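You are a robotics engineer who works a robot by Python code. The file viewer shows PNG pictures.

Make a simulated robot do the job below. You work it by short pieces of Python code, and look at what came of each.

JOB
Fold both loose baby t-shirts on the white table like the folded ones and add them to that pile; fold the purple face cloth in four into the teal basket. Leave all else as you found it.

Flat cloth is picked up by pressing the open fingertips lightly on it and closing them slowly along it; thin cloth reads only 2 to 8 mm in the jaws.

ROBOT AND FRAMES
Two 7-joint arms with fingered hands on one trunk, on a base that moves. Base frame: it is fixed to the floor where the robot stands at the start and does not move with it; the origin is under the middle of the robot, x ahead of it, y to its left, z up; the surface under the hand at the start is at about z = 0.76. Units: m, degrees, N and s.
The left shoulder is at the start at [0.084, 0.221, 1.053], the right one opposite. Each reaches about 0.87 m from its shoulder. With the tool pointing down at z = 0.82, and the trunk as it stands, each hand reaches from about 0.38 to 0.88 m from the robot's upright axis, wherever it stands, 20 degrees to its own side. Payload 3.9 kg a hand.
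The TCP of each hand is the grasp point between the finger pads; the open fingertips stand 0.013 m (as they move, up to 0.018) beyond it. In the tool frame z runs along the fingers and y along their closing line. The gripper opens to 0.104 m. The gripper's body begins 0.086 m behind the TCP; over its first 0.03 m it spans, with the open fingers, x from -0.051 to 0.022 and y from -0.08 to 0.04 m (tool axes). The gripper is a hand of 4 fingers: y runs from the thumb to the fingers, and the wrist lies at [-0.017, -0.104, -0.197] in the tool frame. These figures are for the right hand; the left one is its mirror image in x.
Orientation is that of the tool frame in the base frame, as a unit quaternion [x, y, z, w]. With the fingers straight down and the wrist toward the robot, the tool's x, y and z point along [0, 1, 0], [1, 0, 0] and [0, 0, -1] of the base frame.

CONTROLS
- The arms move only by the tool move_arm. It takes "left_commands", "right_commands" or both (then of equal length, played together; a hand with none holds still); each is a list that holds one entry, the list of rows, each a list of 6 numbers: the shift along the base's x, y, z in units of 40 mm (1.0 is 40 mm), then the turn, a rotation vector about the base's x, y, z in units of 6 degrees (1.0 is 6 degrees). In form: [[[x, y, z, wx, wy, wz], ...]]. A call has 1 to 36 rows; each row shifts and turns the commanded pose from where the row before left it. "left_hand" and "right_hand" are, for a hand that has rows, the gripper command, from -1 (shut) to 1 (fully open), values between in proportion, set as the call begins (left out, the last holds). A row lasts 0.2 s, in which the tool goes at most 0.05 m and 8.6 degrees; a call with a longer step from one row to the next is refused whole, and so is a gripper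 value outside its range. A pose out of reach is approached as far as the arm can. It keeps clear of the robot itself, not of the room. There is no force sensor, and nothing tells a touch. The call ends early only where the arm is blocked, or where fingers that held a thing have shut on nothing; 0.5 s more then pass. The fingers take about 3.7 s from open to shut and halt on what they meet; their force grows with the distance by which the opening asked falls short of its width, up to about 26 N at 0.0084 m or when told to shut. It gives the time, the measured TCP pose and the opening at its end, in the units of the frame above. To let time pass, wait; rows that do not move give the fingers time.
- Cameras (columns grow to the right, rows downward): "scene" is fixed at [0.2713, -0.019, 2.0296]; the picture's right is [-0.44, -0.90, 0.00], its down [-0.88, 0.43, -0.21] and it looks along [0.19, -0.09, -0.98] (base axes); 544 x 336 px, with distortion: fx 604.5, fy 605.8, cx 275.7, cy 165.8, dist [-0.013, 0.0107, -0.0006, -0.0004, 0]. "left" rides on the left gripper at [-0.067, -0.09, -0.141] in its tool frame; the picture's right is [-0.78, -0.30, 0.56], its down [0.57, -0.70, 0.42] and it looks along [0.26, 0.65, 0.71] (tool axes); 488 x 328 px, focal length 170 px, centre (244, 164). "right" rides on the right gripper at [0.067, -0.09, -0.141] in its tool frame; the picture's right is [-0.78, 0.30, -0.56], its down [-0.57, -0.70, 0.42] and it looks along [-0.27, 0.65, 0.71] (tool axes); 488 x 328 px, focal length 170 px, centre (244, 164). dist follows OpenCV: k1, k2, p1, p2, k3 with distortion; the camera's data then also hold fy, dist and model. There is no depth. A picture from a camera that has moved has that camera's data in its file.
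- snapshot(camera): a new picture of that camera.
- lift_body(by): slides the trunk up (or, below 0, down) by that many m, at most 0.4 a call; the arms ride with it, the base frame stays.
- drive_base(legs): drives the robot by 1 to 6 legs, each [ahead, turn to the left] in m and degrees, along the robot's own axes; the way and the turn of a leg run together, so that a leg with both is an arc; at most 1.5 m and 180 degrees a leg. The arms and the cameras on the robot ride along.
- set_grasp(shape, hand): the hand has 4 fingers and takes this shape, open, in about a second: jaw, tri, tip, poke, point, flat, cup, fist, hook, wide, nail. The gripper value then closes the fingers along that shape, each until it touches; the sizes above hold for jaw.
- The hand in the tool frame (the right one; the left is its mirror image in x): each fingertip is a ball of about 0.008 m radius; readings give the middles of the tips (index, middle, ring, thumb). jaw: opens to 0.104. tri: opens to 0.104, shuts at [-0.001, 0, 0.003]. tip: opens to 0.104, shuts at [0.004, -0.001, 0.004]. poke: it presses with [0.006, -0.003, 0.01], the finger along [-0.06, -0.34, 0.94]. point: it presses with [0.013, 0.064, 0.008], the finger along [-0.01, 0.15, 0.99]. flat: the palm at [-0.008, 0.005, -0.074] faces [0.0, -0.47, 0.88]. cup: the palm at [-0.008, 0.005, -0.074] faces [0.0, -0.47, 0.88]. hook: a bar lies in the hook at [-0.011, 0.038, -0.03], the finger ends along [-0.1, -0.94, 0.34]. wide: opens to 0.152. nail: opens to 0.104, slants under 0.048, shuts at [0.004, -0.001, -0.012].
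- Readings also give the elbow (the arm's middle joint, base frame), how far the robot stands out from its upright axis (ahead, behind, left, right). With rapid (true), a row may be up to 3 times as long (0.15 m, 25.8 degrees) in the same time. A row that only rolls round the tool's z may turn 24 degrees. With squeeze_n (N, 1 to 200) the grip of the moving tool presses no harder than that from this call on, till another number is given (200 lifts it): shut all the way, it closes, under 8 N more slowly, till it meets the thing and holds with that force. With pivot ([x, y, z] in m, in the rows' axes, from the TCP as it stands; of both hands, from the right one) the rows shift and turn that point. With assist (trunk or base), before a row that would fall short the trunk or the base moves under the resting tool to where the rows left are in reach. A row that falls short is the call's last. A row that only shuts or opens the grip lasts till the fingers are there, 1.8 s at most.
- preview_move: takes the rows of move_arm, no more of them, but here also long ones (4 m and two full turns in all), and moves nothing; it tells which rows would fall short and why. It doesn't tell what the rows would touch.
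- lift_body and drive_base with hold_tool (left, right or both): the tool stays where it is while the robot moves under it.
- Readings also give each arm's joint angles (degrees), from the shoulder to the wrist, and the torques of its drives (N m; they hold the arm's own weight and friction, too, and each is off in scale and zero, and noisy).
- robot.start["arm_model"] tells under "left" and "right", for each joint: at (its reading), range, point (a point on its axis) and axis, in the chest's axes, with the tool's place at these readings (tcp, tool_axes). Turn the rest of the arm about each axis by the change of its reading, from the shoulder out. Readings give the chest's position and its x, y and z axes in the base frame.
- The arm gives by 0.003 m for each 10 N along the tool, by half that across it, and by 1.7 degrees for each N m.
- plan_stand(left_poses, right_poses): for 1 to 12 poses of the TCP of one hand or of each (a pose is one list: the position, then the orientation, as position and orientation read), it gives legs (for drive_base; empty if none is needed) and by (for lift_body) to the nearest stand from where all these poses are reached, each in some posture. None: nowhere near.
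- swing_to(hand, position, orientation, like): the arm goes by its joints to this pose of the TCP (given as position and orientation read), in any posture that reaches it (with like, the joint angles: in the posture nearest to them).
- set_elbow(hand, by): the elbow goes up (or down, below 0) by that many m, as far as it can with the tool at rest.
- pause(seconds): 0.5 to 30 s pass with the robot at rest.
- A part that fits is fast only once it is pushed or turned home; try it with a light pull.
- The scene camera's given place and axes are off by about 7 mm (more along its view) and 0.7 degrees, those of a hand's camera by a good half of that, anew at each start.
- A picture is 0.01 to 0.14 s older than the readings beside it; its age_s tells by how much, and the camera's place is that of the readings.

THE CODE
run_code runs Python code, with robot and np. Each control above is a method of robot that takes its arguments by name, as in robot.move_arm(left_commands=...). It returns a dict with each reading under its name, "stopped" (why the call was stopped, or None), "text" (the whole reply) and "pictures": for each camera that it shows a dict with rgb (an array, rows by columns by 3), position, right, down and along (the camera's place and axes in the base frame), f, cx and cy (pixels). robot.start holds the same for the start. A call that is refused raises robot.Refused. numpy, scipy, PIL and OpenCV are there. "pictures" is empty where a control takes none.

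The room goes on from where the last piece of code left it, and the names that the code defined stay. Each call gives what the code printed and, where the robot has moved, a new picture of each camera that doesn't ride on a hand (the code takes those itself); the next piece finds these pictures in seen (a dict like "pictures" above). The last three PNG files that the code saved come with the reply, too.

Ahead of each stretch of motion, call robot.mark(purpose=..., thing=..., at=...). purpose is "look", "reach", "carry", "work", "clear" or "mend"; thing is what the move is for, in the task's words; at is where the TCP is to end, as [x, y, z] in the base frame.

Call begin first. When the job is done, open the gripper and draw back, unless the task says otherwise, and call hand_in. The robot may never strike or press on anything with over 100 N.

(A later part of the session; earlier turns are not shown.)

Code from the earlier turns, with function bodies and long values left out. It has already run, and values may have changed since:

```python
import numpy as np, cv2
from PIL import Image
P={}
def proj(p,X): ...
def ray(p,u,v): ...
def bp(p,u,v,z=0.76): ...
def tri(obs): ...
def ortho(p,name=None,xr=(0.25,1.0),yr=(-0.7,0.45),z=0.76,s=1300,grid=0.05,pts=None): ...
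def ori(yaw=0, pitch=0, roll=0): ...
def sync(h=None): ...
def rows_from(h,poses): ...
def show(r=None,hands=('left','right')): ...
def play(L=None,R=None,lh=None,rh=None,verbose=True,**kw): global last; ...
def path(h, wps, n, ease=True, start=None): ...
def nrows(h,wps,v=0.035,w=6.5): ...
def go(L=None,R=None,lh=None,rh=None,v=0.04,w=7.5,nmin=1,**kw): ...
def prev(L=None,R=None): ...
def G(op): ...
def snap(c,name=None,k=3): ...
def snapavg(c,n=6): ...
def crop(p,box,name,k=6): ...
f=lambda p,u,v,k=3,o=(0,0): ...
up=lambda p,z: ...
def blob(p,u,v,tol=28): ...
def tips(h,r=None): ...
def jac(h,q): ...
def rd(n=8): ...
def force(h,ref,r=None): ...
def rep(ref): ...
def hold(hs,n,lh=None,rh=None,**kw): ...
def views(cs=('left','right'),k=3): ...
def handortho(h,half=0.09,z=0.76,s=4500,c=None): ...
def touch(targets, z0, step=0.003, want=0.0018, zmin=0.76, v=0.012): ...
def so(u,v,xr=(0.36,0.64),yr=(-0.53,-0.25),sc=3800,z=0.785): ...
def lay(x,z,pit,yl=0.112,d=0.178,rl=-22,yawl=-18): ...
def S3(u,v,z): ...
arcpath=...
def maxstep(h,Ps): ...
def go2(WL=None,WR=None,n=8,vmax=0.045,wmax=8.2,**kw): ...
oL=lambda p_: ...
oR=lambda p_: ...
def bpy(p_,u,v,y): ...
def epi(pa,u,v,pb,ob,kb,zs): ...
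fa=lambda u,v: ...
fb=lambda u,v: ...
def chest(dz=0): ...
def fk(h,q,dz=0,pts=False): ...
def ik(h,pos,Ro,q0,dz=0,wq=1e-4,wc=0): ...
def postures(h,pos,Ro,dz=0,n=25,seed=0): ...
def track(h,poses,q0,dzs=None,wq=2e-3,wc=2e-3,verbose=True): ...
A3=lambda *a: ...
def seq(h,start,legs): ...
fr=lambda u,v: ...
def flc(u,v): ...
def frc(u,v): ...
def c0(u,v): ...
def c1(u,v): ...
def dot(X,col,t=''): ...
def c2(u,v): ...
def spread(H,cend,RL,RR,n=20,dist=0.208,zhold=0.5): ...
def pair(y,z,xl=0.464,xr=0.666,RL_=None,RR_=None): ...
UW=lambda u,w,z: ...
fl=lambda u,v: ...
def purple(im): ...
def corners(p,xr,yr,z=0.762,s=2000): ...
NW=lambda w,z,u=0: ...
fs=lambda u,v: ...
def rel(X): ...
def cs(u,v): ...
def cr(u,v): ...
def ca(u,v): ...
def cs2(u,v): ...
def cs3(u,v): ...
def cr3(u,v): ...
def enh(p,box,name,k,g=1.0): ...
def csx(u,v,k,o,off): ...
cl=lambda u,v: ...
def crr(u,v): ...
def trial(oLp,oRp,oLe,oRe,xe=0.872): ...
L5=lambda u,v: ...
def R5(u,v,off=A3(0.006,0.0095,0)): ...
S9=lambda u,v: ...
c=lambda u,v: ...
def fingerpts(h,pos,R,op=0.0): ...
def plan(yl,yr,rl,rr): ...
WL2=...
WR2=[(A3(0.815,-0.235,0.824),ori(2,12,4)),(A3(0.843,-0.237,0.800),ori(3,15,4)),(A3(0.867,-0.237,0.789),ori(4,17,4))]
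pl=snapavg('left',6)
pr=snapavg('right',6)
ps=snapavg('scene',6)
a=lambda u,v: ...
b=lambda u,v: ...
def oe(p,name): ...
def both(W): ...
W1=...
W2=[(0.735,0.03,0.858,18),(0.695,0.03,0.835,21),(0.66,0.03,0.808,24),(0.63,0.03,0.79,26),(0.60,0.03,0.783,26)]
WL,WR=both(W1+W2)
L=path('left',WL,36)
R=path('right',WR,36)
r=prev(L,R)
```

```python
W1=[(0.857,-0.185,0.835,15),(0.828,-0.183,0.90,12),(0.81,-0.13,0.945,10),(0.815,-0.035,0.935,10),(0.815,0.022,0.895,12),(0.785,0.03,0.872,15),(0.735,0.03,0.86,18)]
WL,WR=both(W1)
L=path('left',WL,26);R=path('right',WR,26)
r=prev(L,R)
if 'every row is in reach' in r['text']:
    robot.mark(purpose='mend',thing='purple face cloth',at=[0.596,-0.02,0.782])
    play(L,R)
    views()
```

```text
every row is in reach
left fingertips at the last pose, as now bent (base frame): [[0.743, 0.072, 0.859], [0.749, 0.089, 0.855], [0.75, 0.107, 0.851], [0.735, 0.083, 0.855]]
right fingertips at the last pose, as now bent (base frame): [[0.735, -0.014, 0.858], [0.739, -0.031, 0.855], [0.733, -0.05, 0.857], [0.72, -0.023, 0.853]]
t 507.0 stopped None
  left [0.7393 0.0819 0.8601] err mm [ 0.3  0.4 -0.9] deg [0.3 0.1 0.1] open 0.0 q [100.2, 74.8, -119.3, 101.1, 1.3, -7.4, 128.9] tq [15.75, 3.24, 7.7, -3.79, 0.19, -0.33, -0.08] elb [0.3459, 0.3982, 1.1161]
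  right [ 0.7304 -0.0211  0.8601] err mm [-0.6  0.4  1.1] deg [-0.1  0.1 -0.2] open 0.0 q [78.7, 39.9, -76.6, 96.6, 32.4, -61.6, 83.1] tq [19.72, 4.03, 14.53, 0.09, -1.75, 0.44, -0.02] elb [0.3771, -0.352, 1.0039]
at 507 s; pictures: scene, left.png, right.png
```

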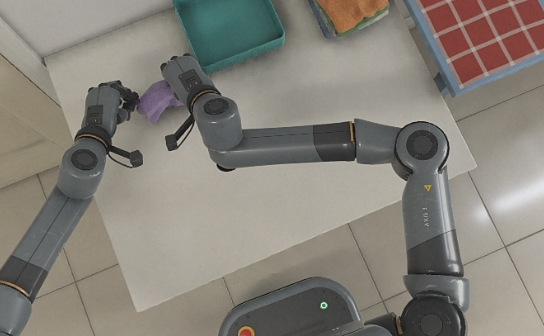

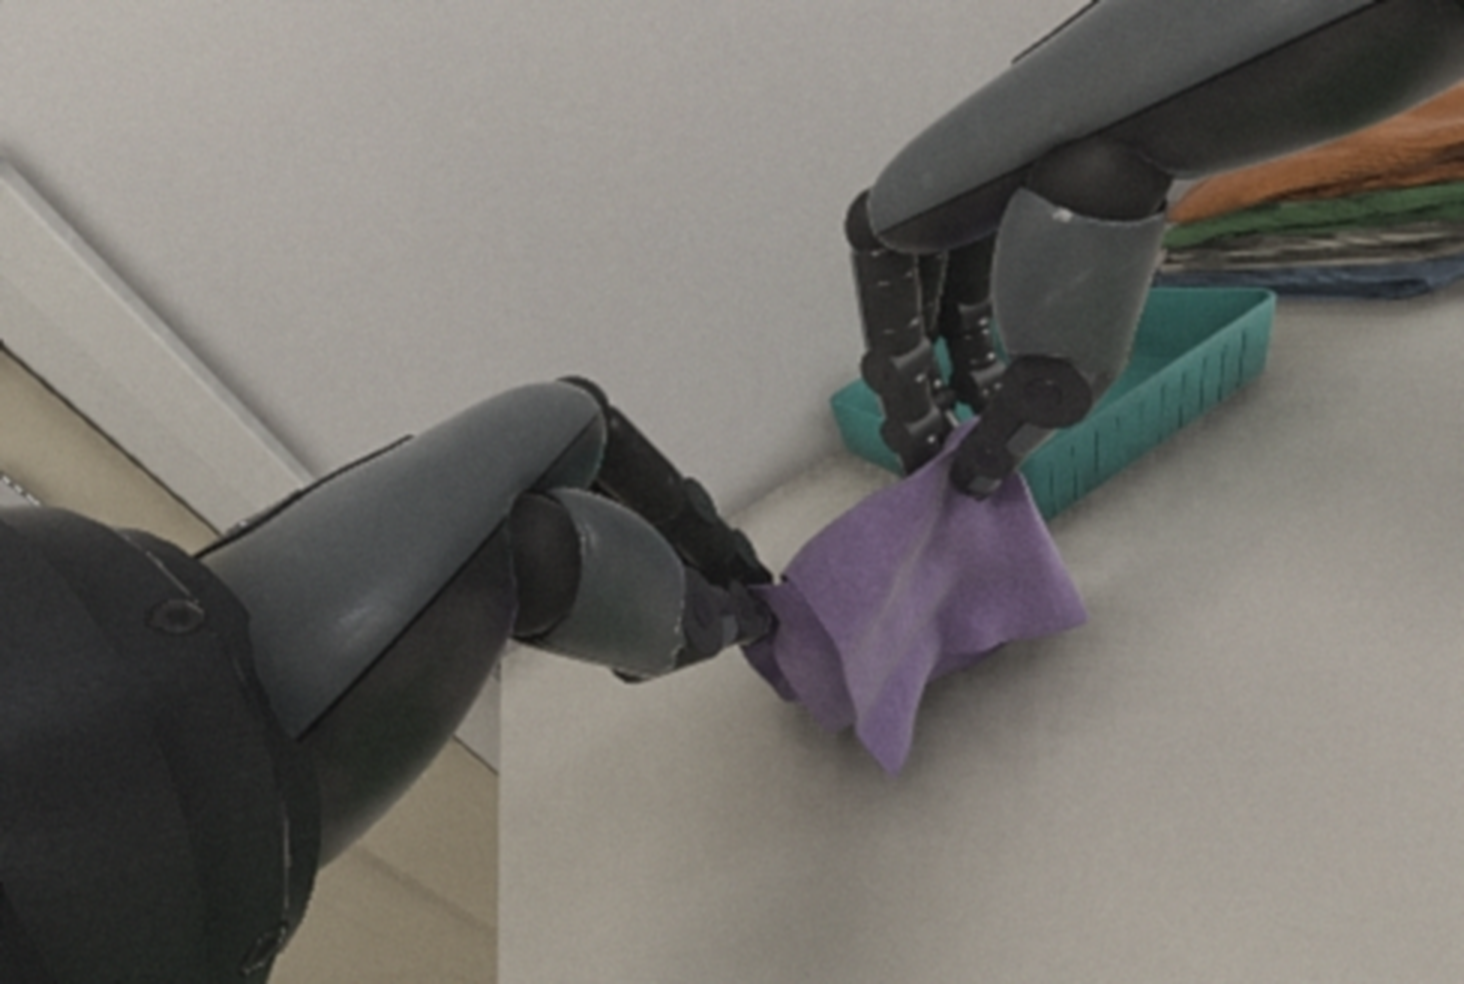

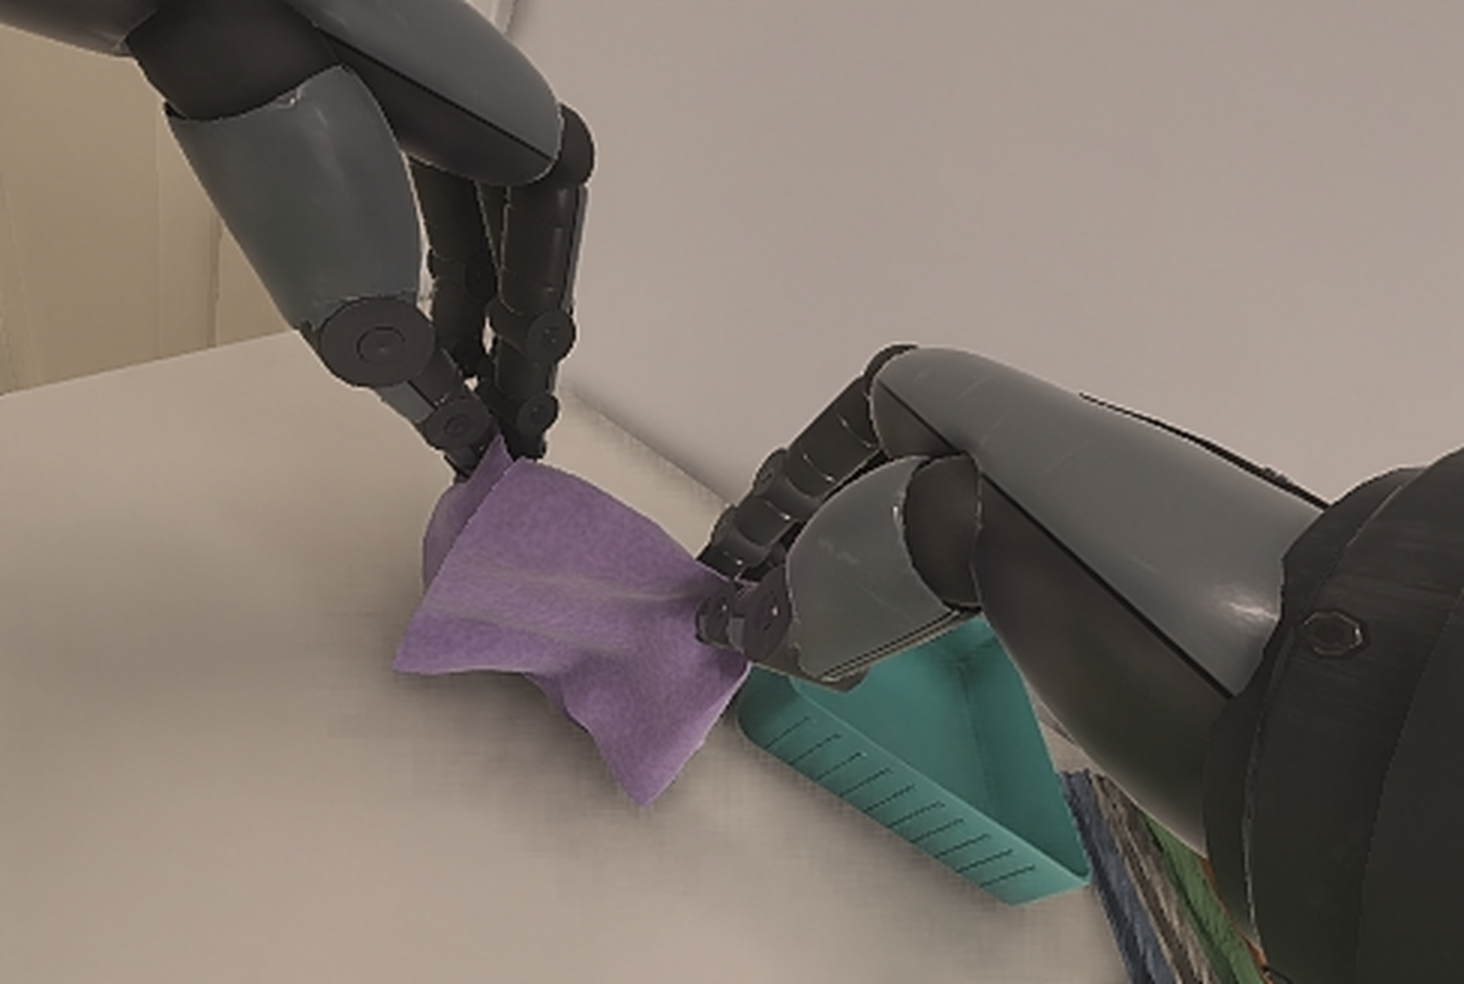

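```python
pl=P['left'];pr=P['right']
a=lambda u,v:f(pl,u,v); b=lambda u,v:f(pr,u,v)
for n,o in dict(c1=[a(893,773),b(394,669)],B=[a(1086,620),b(644,805)],C=[a(783,575),b(521,460)]).items():
    X,e=tri(o); print(n,np.round(X,3),e)
W2=[(0.705,0.03,0.842,20),(0.67,0.03,0.824,23),(0.635,0.03,0.808,26)]
WL,WR=both(W2)
L=arcpath('left',WL,9);R=arcpath('right',WR,9)
play(L,R)
views()
```

```text
c1 [0.706 0.063 0.766] [array([1.8, 2.3]), array([ 1.8, -2.4])]
B [ 0.711 -0.051  0.755] [array([1.9, 1.5]), array([ 0.9, -2.2])]
C [0.735 0.063 0.857] [array([0.6, 0.9]), array([ 0.6, -0.9])]
t 509.7 stopped None
  left [0.6395 0.0814 0.8074] err mm [ 0.5 -0.1 -1.6] deg [ 0.3  0.2 -0.2] open 0.0 q [72.2, 86.5, -100.1, 120.5, -26.7, -25.2, 139.0] tq [12.39, 5.85, 7.27, -0.7, -0.06, -0.53, -0.09] elb [0.2958, 0.4519, 1.0569]
  right [ 0.6302 -0.0214  0.808 ] err mm [-0.8  0.1  1. ] deg [-0.2  0.2 -0.1] open 0.0 q [67.5, 45.8, -82.6, 117.4, 6.7, -71.6, 99.2] tq [15.68, 2.78, 13.35, 2.02, -1.78, 0.05, -0.01] elb [0.3468, -0.392, 0.96]
at 510 s; pictures: scene, left.png, right.png
```

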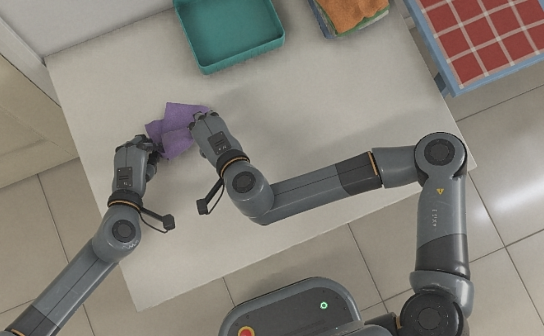

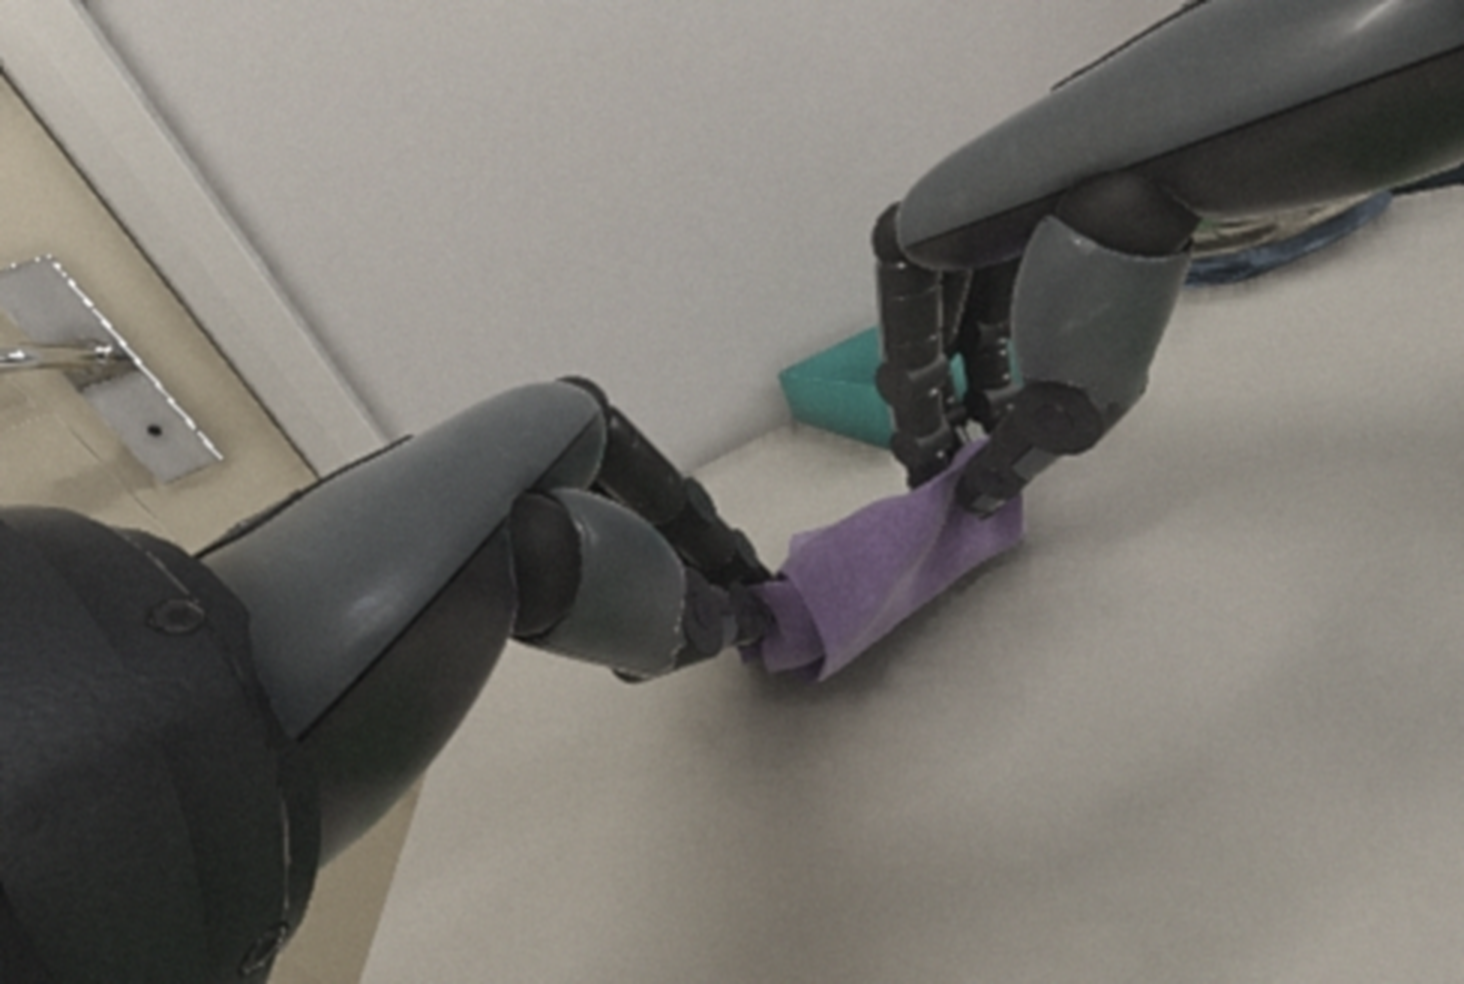

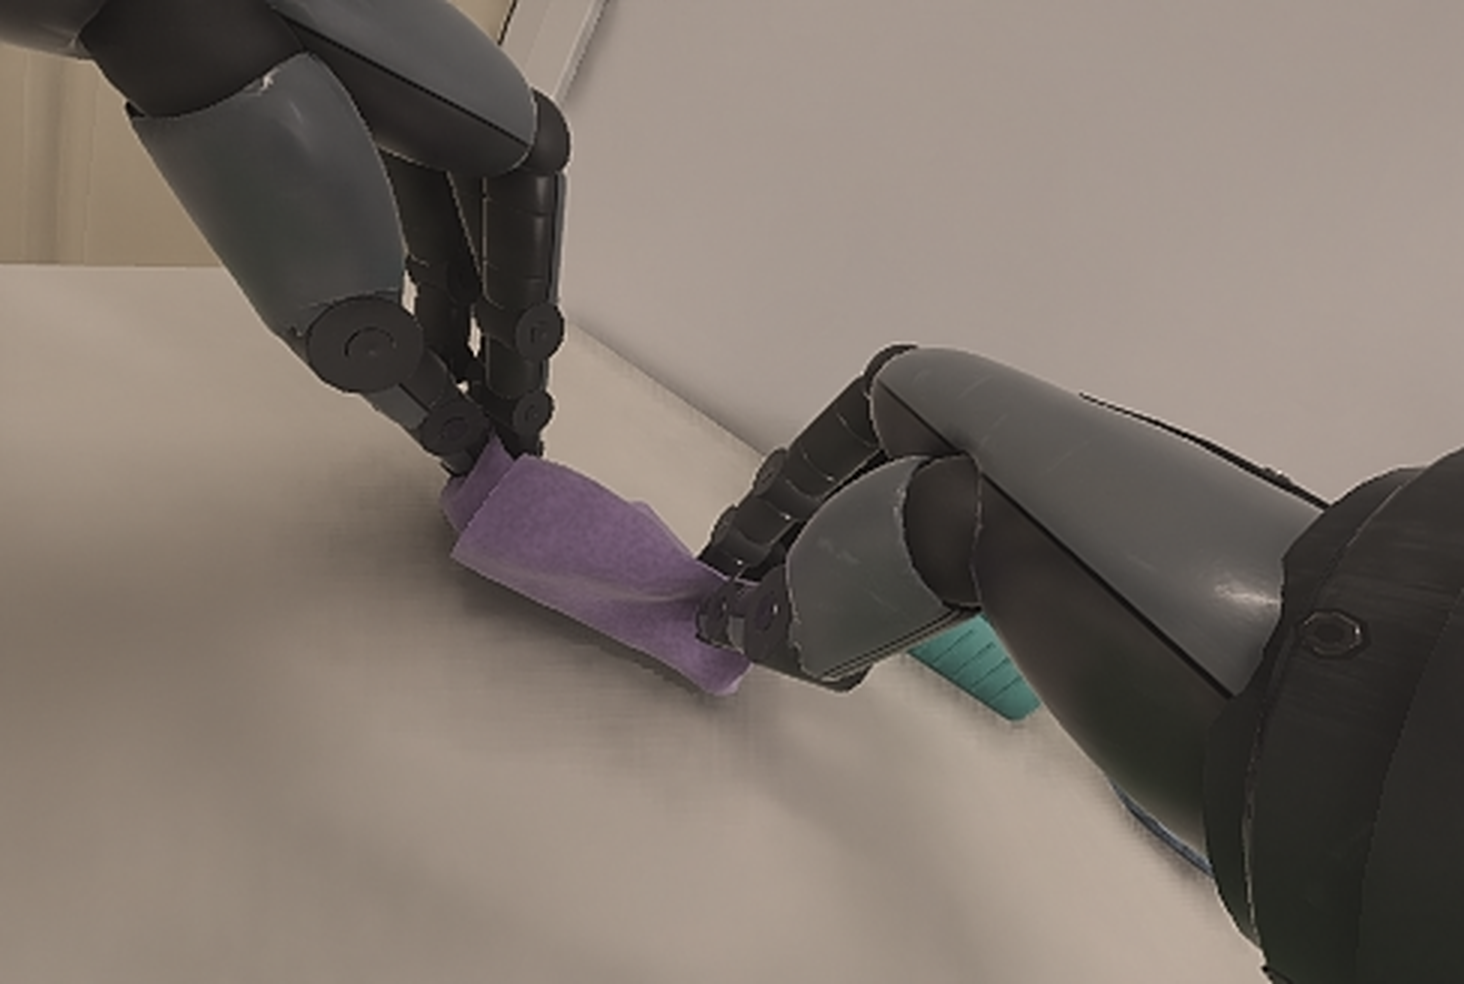

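```python
WL,WR=both([(0.612,0.03,0.793,25),(0.592,0.03,0.783,22)])
L=arcpath('left',WL,5);R=arcpath('right',WR,5)
play(L,R,verbose=False)
robot.mark(purpose='mend',thing='purple face cloth',at=[0.60,0.12,0.86])
hold('lr',1,G(0.028),G(0.028),verbose=False)
L=path('left',[(A3(0.592,0.094,0.805),ori(-20,22,-14)),(A3(0.62,0.125,0.845),ori(-15,10,-6))],7)
R=path('right',[(A3(0.582,-0.026,0.808),ori(6,20,5)),(A3(0.585,-0.07,0.86),ori(25,8,3))],7)
play(L,R)
ps=snapavg('scene',6); pl=snapavg('left',4); pr=snapavg('right',4)
def o2(p,name,xr=(0.52,0.78),yr=(-0.09,0.17),z=0.763,s=3600,pts=None):
    im=ortho(p,None,xr=xr,yr=yr,z=z,s=s,grid=0.02,pts=pts)
    a_=np.asarray(im).astype(float); Image.fromarray(np.clip((a_/255)**0.8*290,0,255).astype(np.uint8)).save(name)
o2(ps,'a.png');crop(pl,(0,0,488,328),'left.png',3);crop(pr,(0,0,488,328),'right.png',3)
```

```text
t 514.6 stopped None
  left [0.6204 0.1254 0.8433] err mm [ 0.4  0.4 -1.7] deg [ 0.2  0.5 -0.1] open 0.0279 q [108.6, 91.0, -122.0, 132.8, 40.6, -34.8, 85.4] tq [11.05, 1.69, 7.32, -2.55, -0.95, 0.18, -0.06] elb [0.277, 0.441, 1.133]
  right [ 0.5843 -0.07    0.8601] err mm [-0.7  0.   0.1] deg [-0.3 -0.  -0.2] open 0.0301 q [75.1, 65.6, -72.6, 128.3, 51.9, -55.6, 63.3] tq [14.78, 4.73, 13.33, 0.05, -1.85, 0.74, 0.02] elb [0.3019, -0.453, 1.038]
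at 515 s; pictures: scene, a.png, left.png, right.png
```

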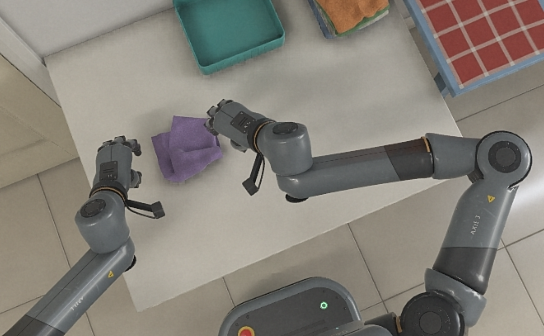

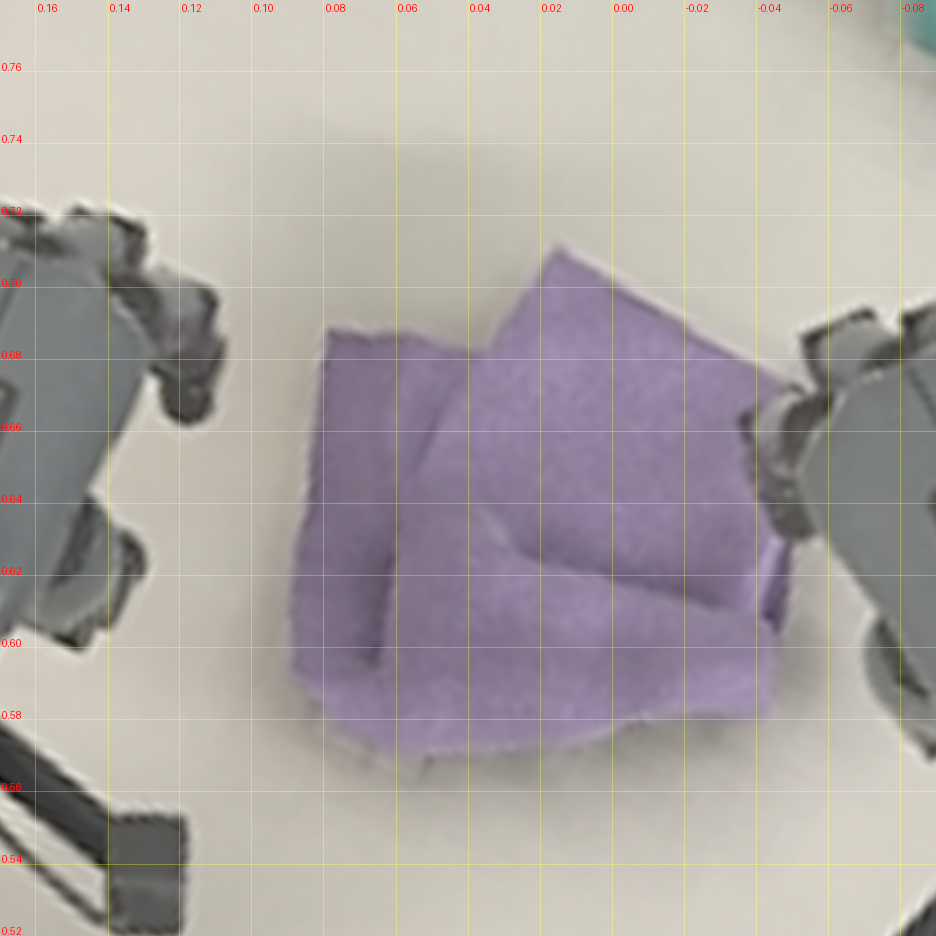

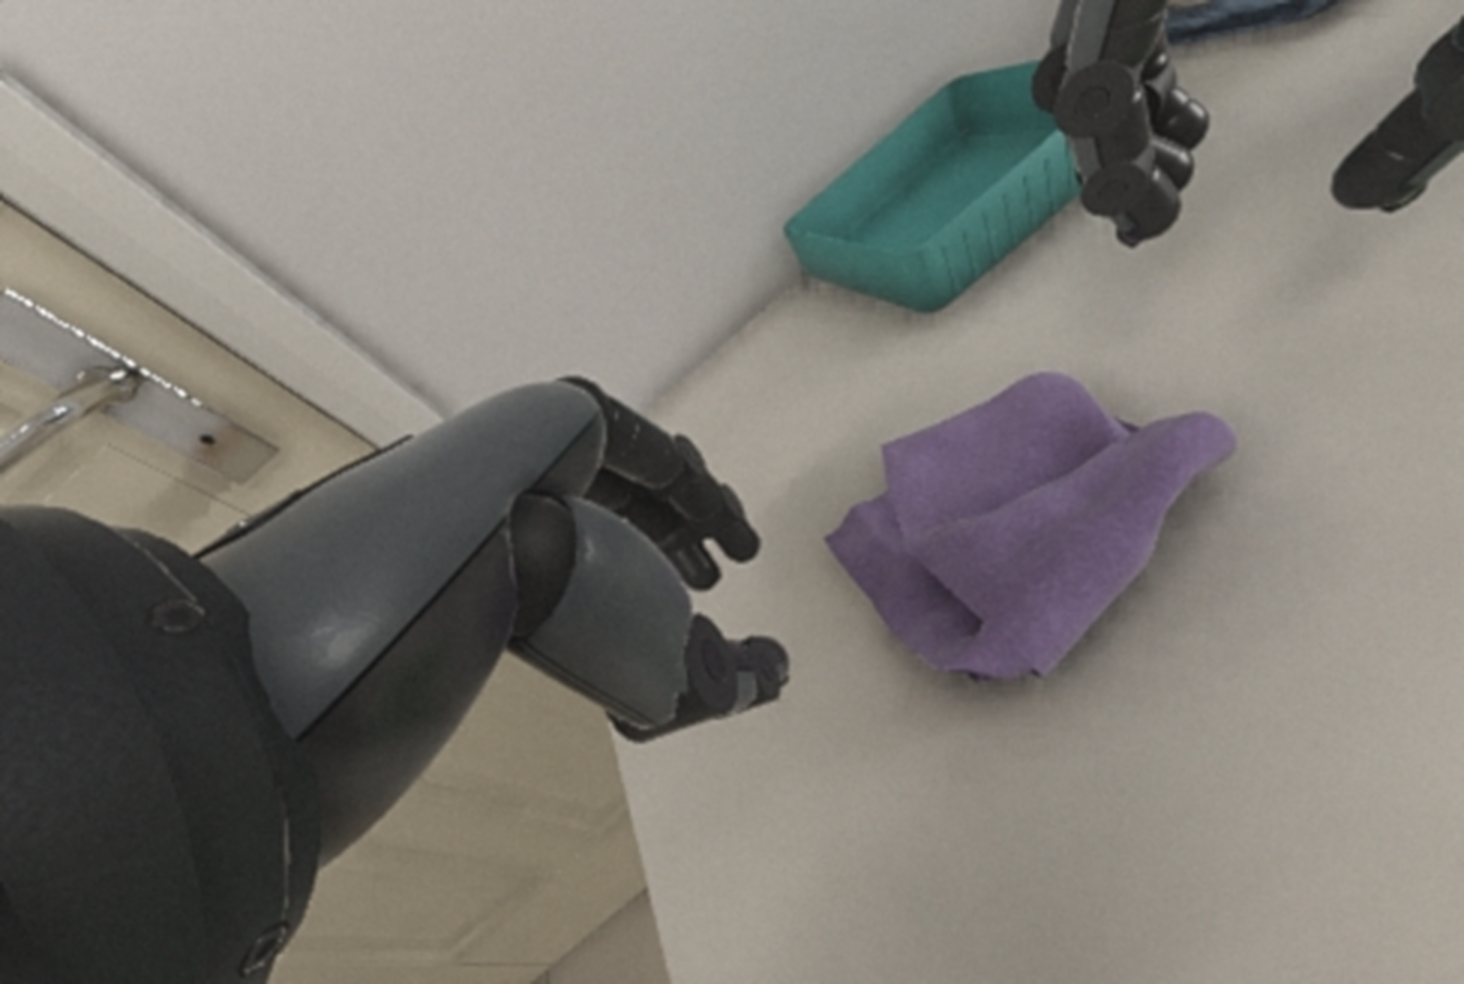

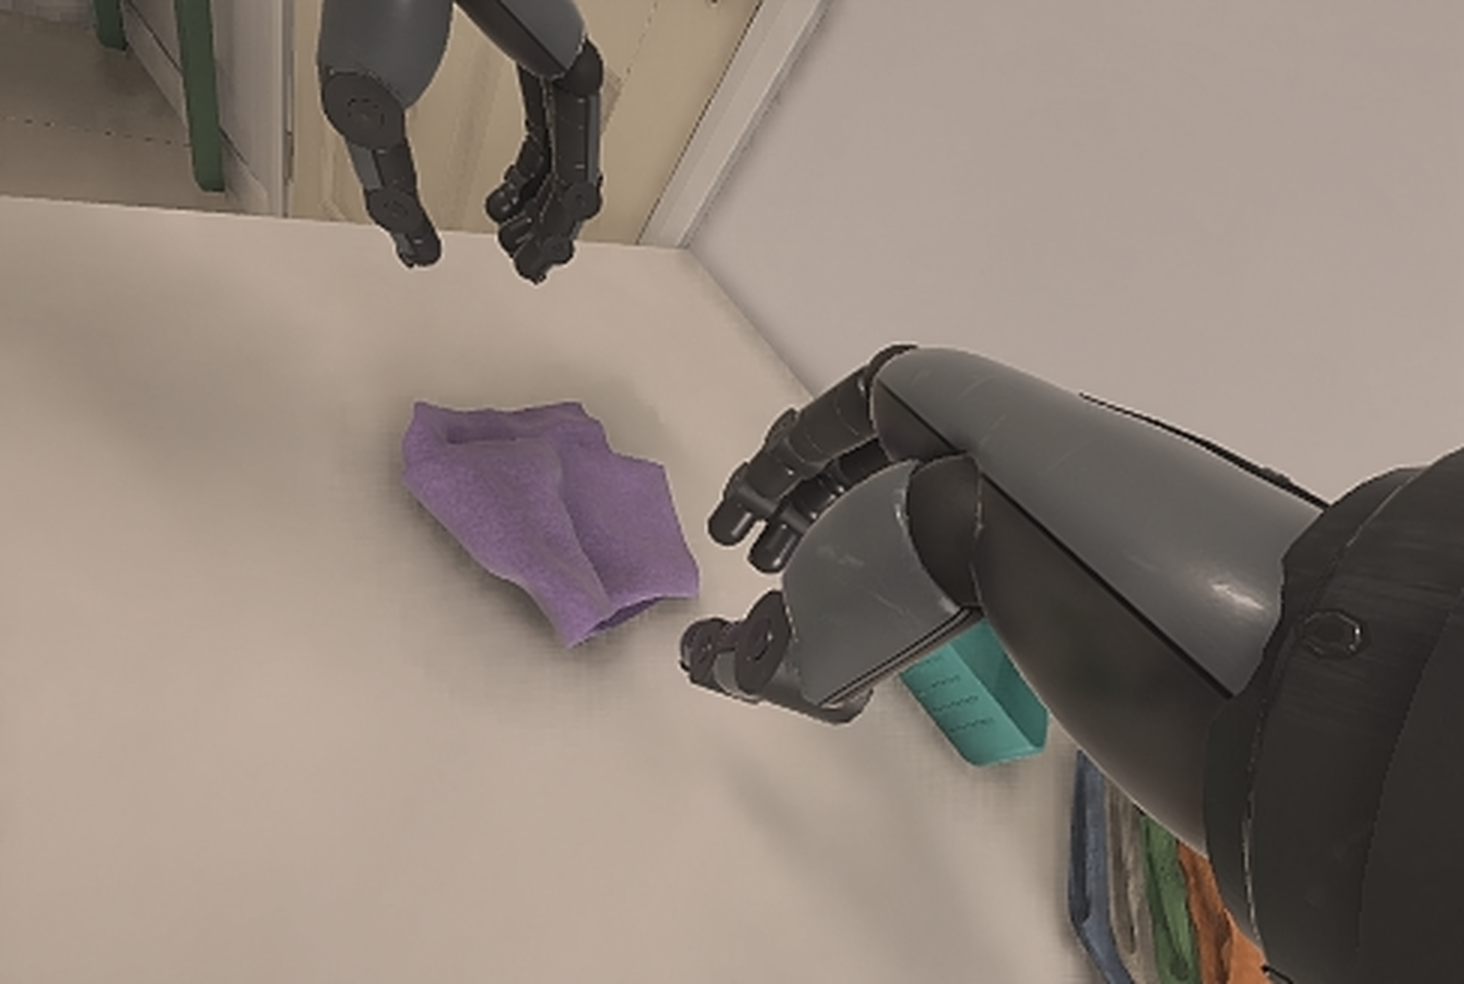

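```python
a=lambda u,v:f(pl,u,v); b=lambda u,v:f(pr,u,v)
for n,o in dict(c4=[a(883,444),b(664,466)],c3=[a(825,539),b(581,403)]).items():
    X,e=tri(o); print(n,np.round(X,3),e,np.round(bp(*o[0],0.763),3),np.round(bp(*o[1],0.763),3))
R=path('right',[(A3(0.64,-0.035,0.85),ori(8,5,2)),(A3(0.688,0.008,0.815),ori(-5,2,0))],9)
L=path('left',[(A3(0.635,0.17,0.845),ori(-25,6,-4))],9)
r=prev(L,R)
if 'every row is in reach' in r['text']:
    robot.mark(purpose='mend',thing='purple face cloth',at=[0.692,0.01,0.769])
    play(L,R,G(0.026),G(0.025))
    pl=snapavg('left',4); pr=snapavg('right',4)
    crop(pl,(0,0,488,328),'left.png',3);crop(pr,(0,0,488,328),'right.png',3)
    o2(pr,'a.png',xr=(0.6,0.76),yr=(-0.06,0.12),s=5000,pts=tips('right'))
```

```text
c4 [0.708 0.017 0.759] [array([0.7, 0.8]), array([ 0.7, -0.5])] [0.707 0.018 0.763] [0.701 0.015 0.763]
c3 [0.685 0.081 0.758] [array([0.3, 0.4]), array([ 0.4, -0.2])] [0.682 0.081 0.763] [0.679 0.077 0.763]
every row is in reach
left fingertips at the last pose, as now bent (base frame): [[0.652, 0.152, 0.843], [0.66, 0.171, 0.841], [0.668, 0.189, 0.843], [0.615, 0.179, 0.839]]
right fingertips at the last pose, as now bent (base frame): [[0.71, 0.015, 0.812], [0.708, -0.005, 0.813], [0.706, -0.025, 0.816], [0.664, 0.01, 0.812]]
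t 517.0 stopped None
  left [0.6351 0.17   0.8434] err mm [ 0.1  0.  -1.6] deg [ 0.3  0.1 -0.1] open 0.0265 q [112.3, 93.6, -123.1, 126.6, 68.2, -27.8, 49.7] tq [11.6, -0.06, 7.57, -3.13, -0.96, 0.44, -0.01] elb [0.2642, 0.4459, 1.136]
  right [0.6865 0.0082 0.8154] err mm [-1.5  0.2  0.4] deg [ 0.   0.5 -0.2] open 0.025 q [84.6, 30.4, -79.6, 91.2, 49.8, -76.1, 84.6] tq [18.68, 5.07, 13.43, 0.04, -2.07, 0.32, 0.04] elb [0.3949, -0.3, 1.016]
at 517 s; pictures: scene, left.png, right.png, a.png
```

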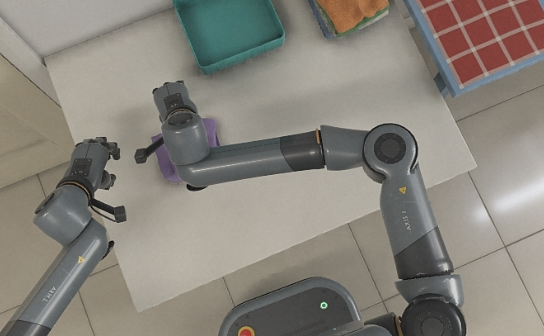

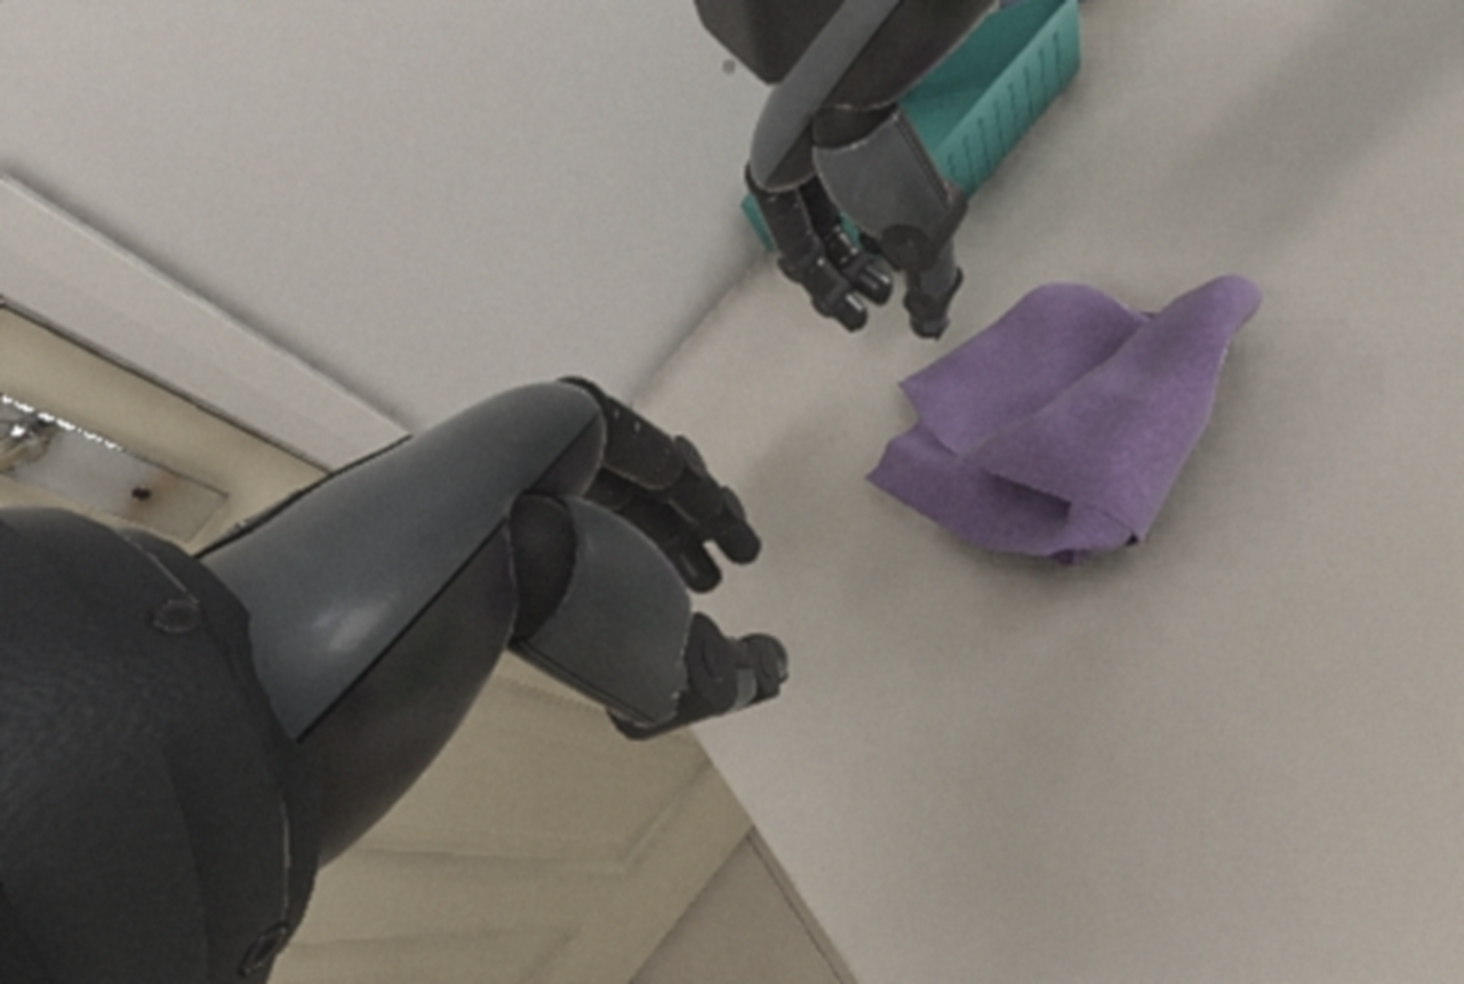

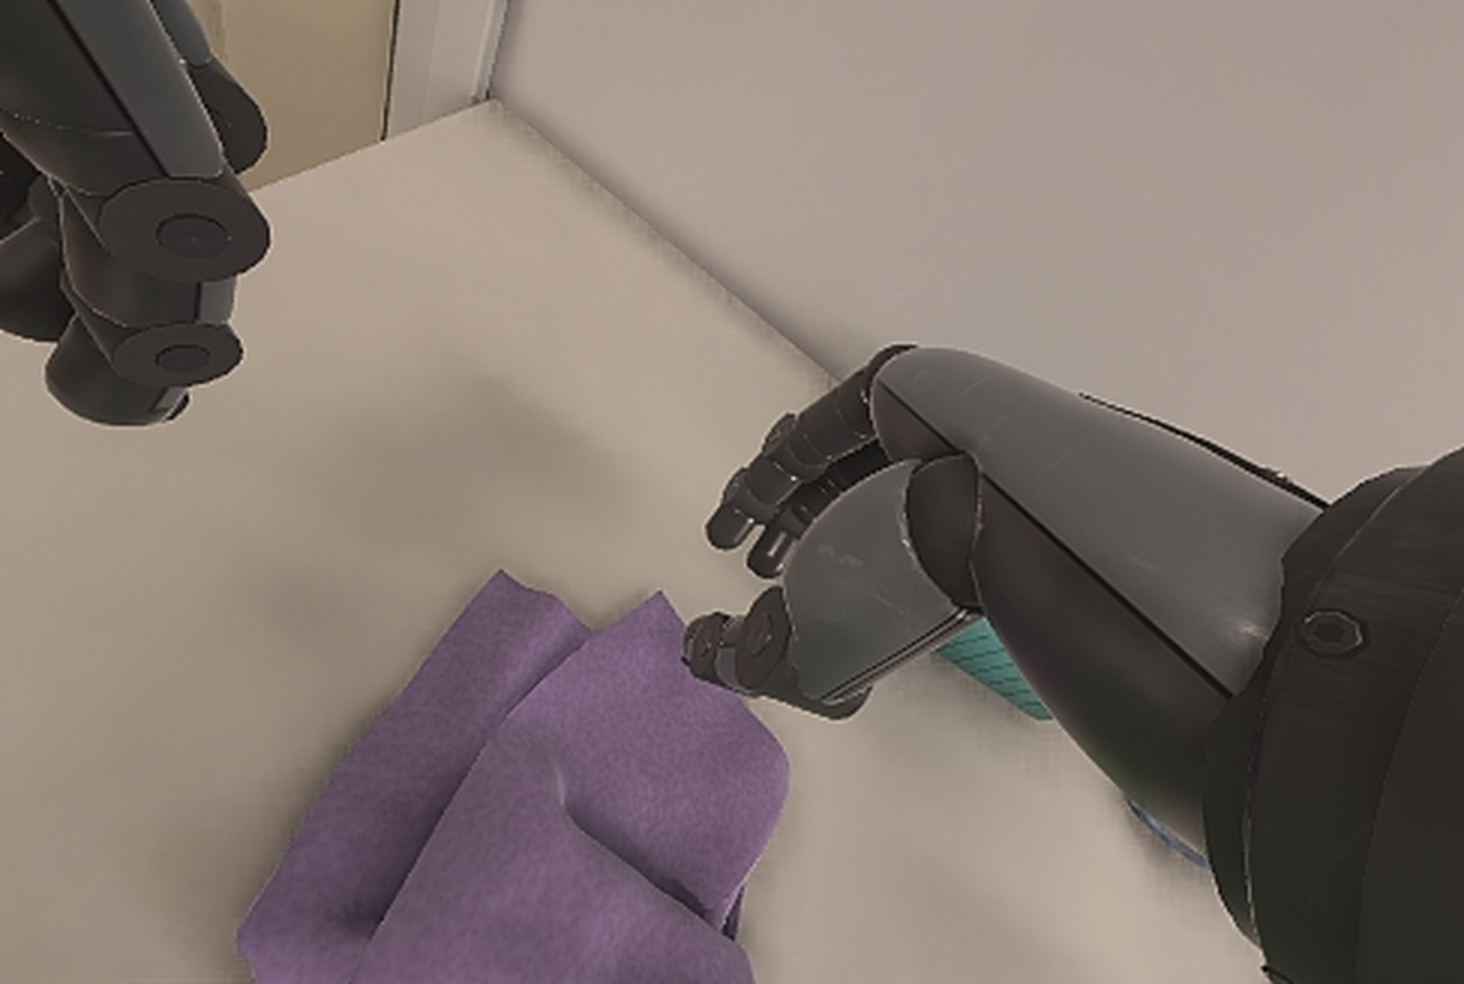

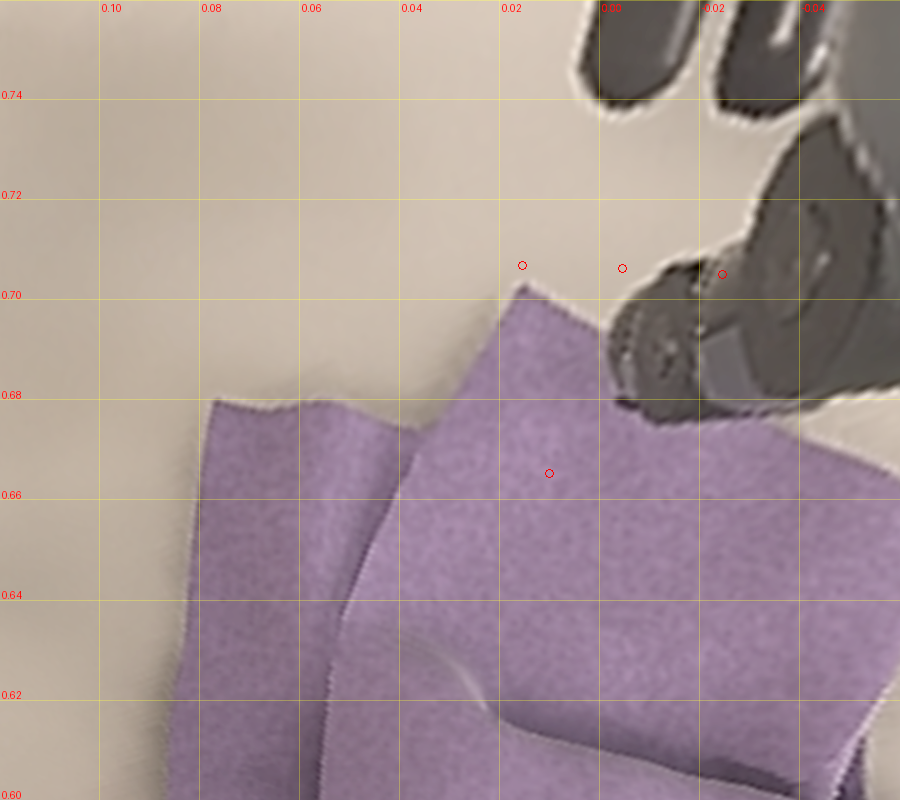

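```python
R=path('right',[(A3(0.6945,0.010,0.785),ori(-3,1,0)),(A3(0.695,0.0105,0.7683),ori(-3,0,0))],6)
play(R=R)
hold('r',2,rh=-1)
R=path('right',[(A3(0.692,0.004,0.80),ori(2,0,0))],4)
play(R=R)
views()
```

```text
t 518.6 stopped None
  right [0.694  0.0108 0.7704] err mm [-1.   0.3  2.1] deg [-0.1 -0.1  0. ] open 0.0254 q [81.1, 27.6, -82.1, 86.2, 47.8, -70.7, 82.5] tq [17.26, 3.58, 11.42, -0.36, -1.43, 0.07, 0.02] elb [0.395, -0.292, 0.9971]
t 520.5 stopped None
  right [0.6939 0.0109 0.7693] err mm [-1.1  0.4  1. ] deg [-0.1 -0.1  0. ] open 0.0 q [81.0, 27.5, -82.2, 86.2, 47.7, -70.7, 82.6] tq [17.72, 3.97, 11.63, 0.17, -1.54, 0.13, 0.02] elb [0.395, -0.292, 0.9971]
t 521.8 stopped None
  right [0.6915 0.0045 0.8007] err mm [-0.5  0.5  0.7] deg [-0.1  0.1 -0.1] open 0.0 q [82.3, 31.3, -79.4, 89.9, 50.8, -70.3, 76.5] tq [19.47, 4.03, 13.61, -0.3, -1.8, 0.28, 0.02] elb [0.393, -0.308, 1.0109]
at 522 s; pictures: scene, left.png, right.png
```

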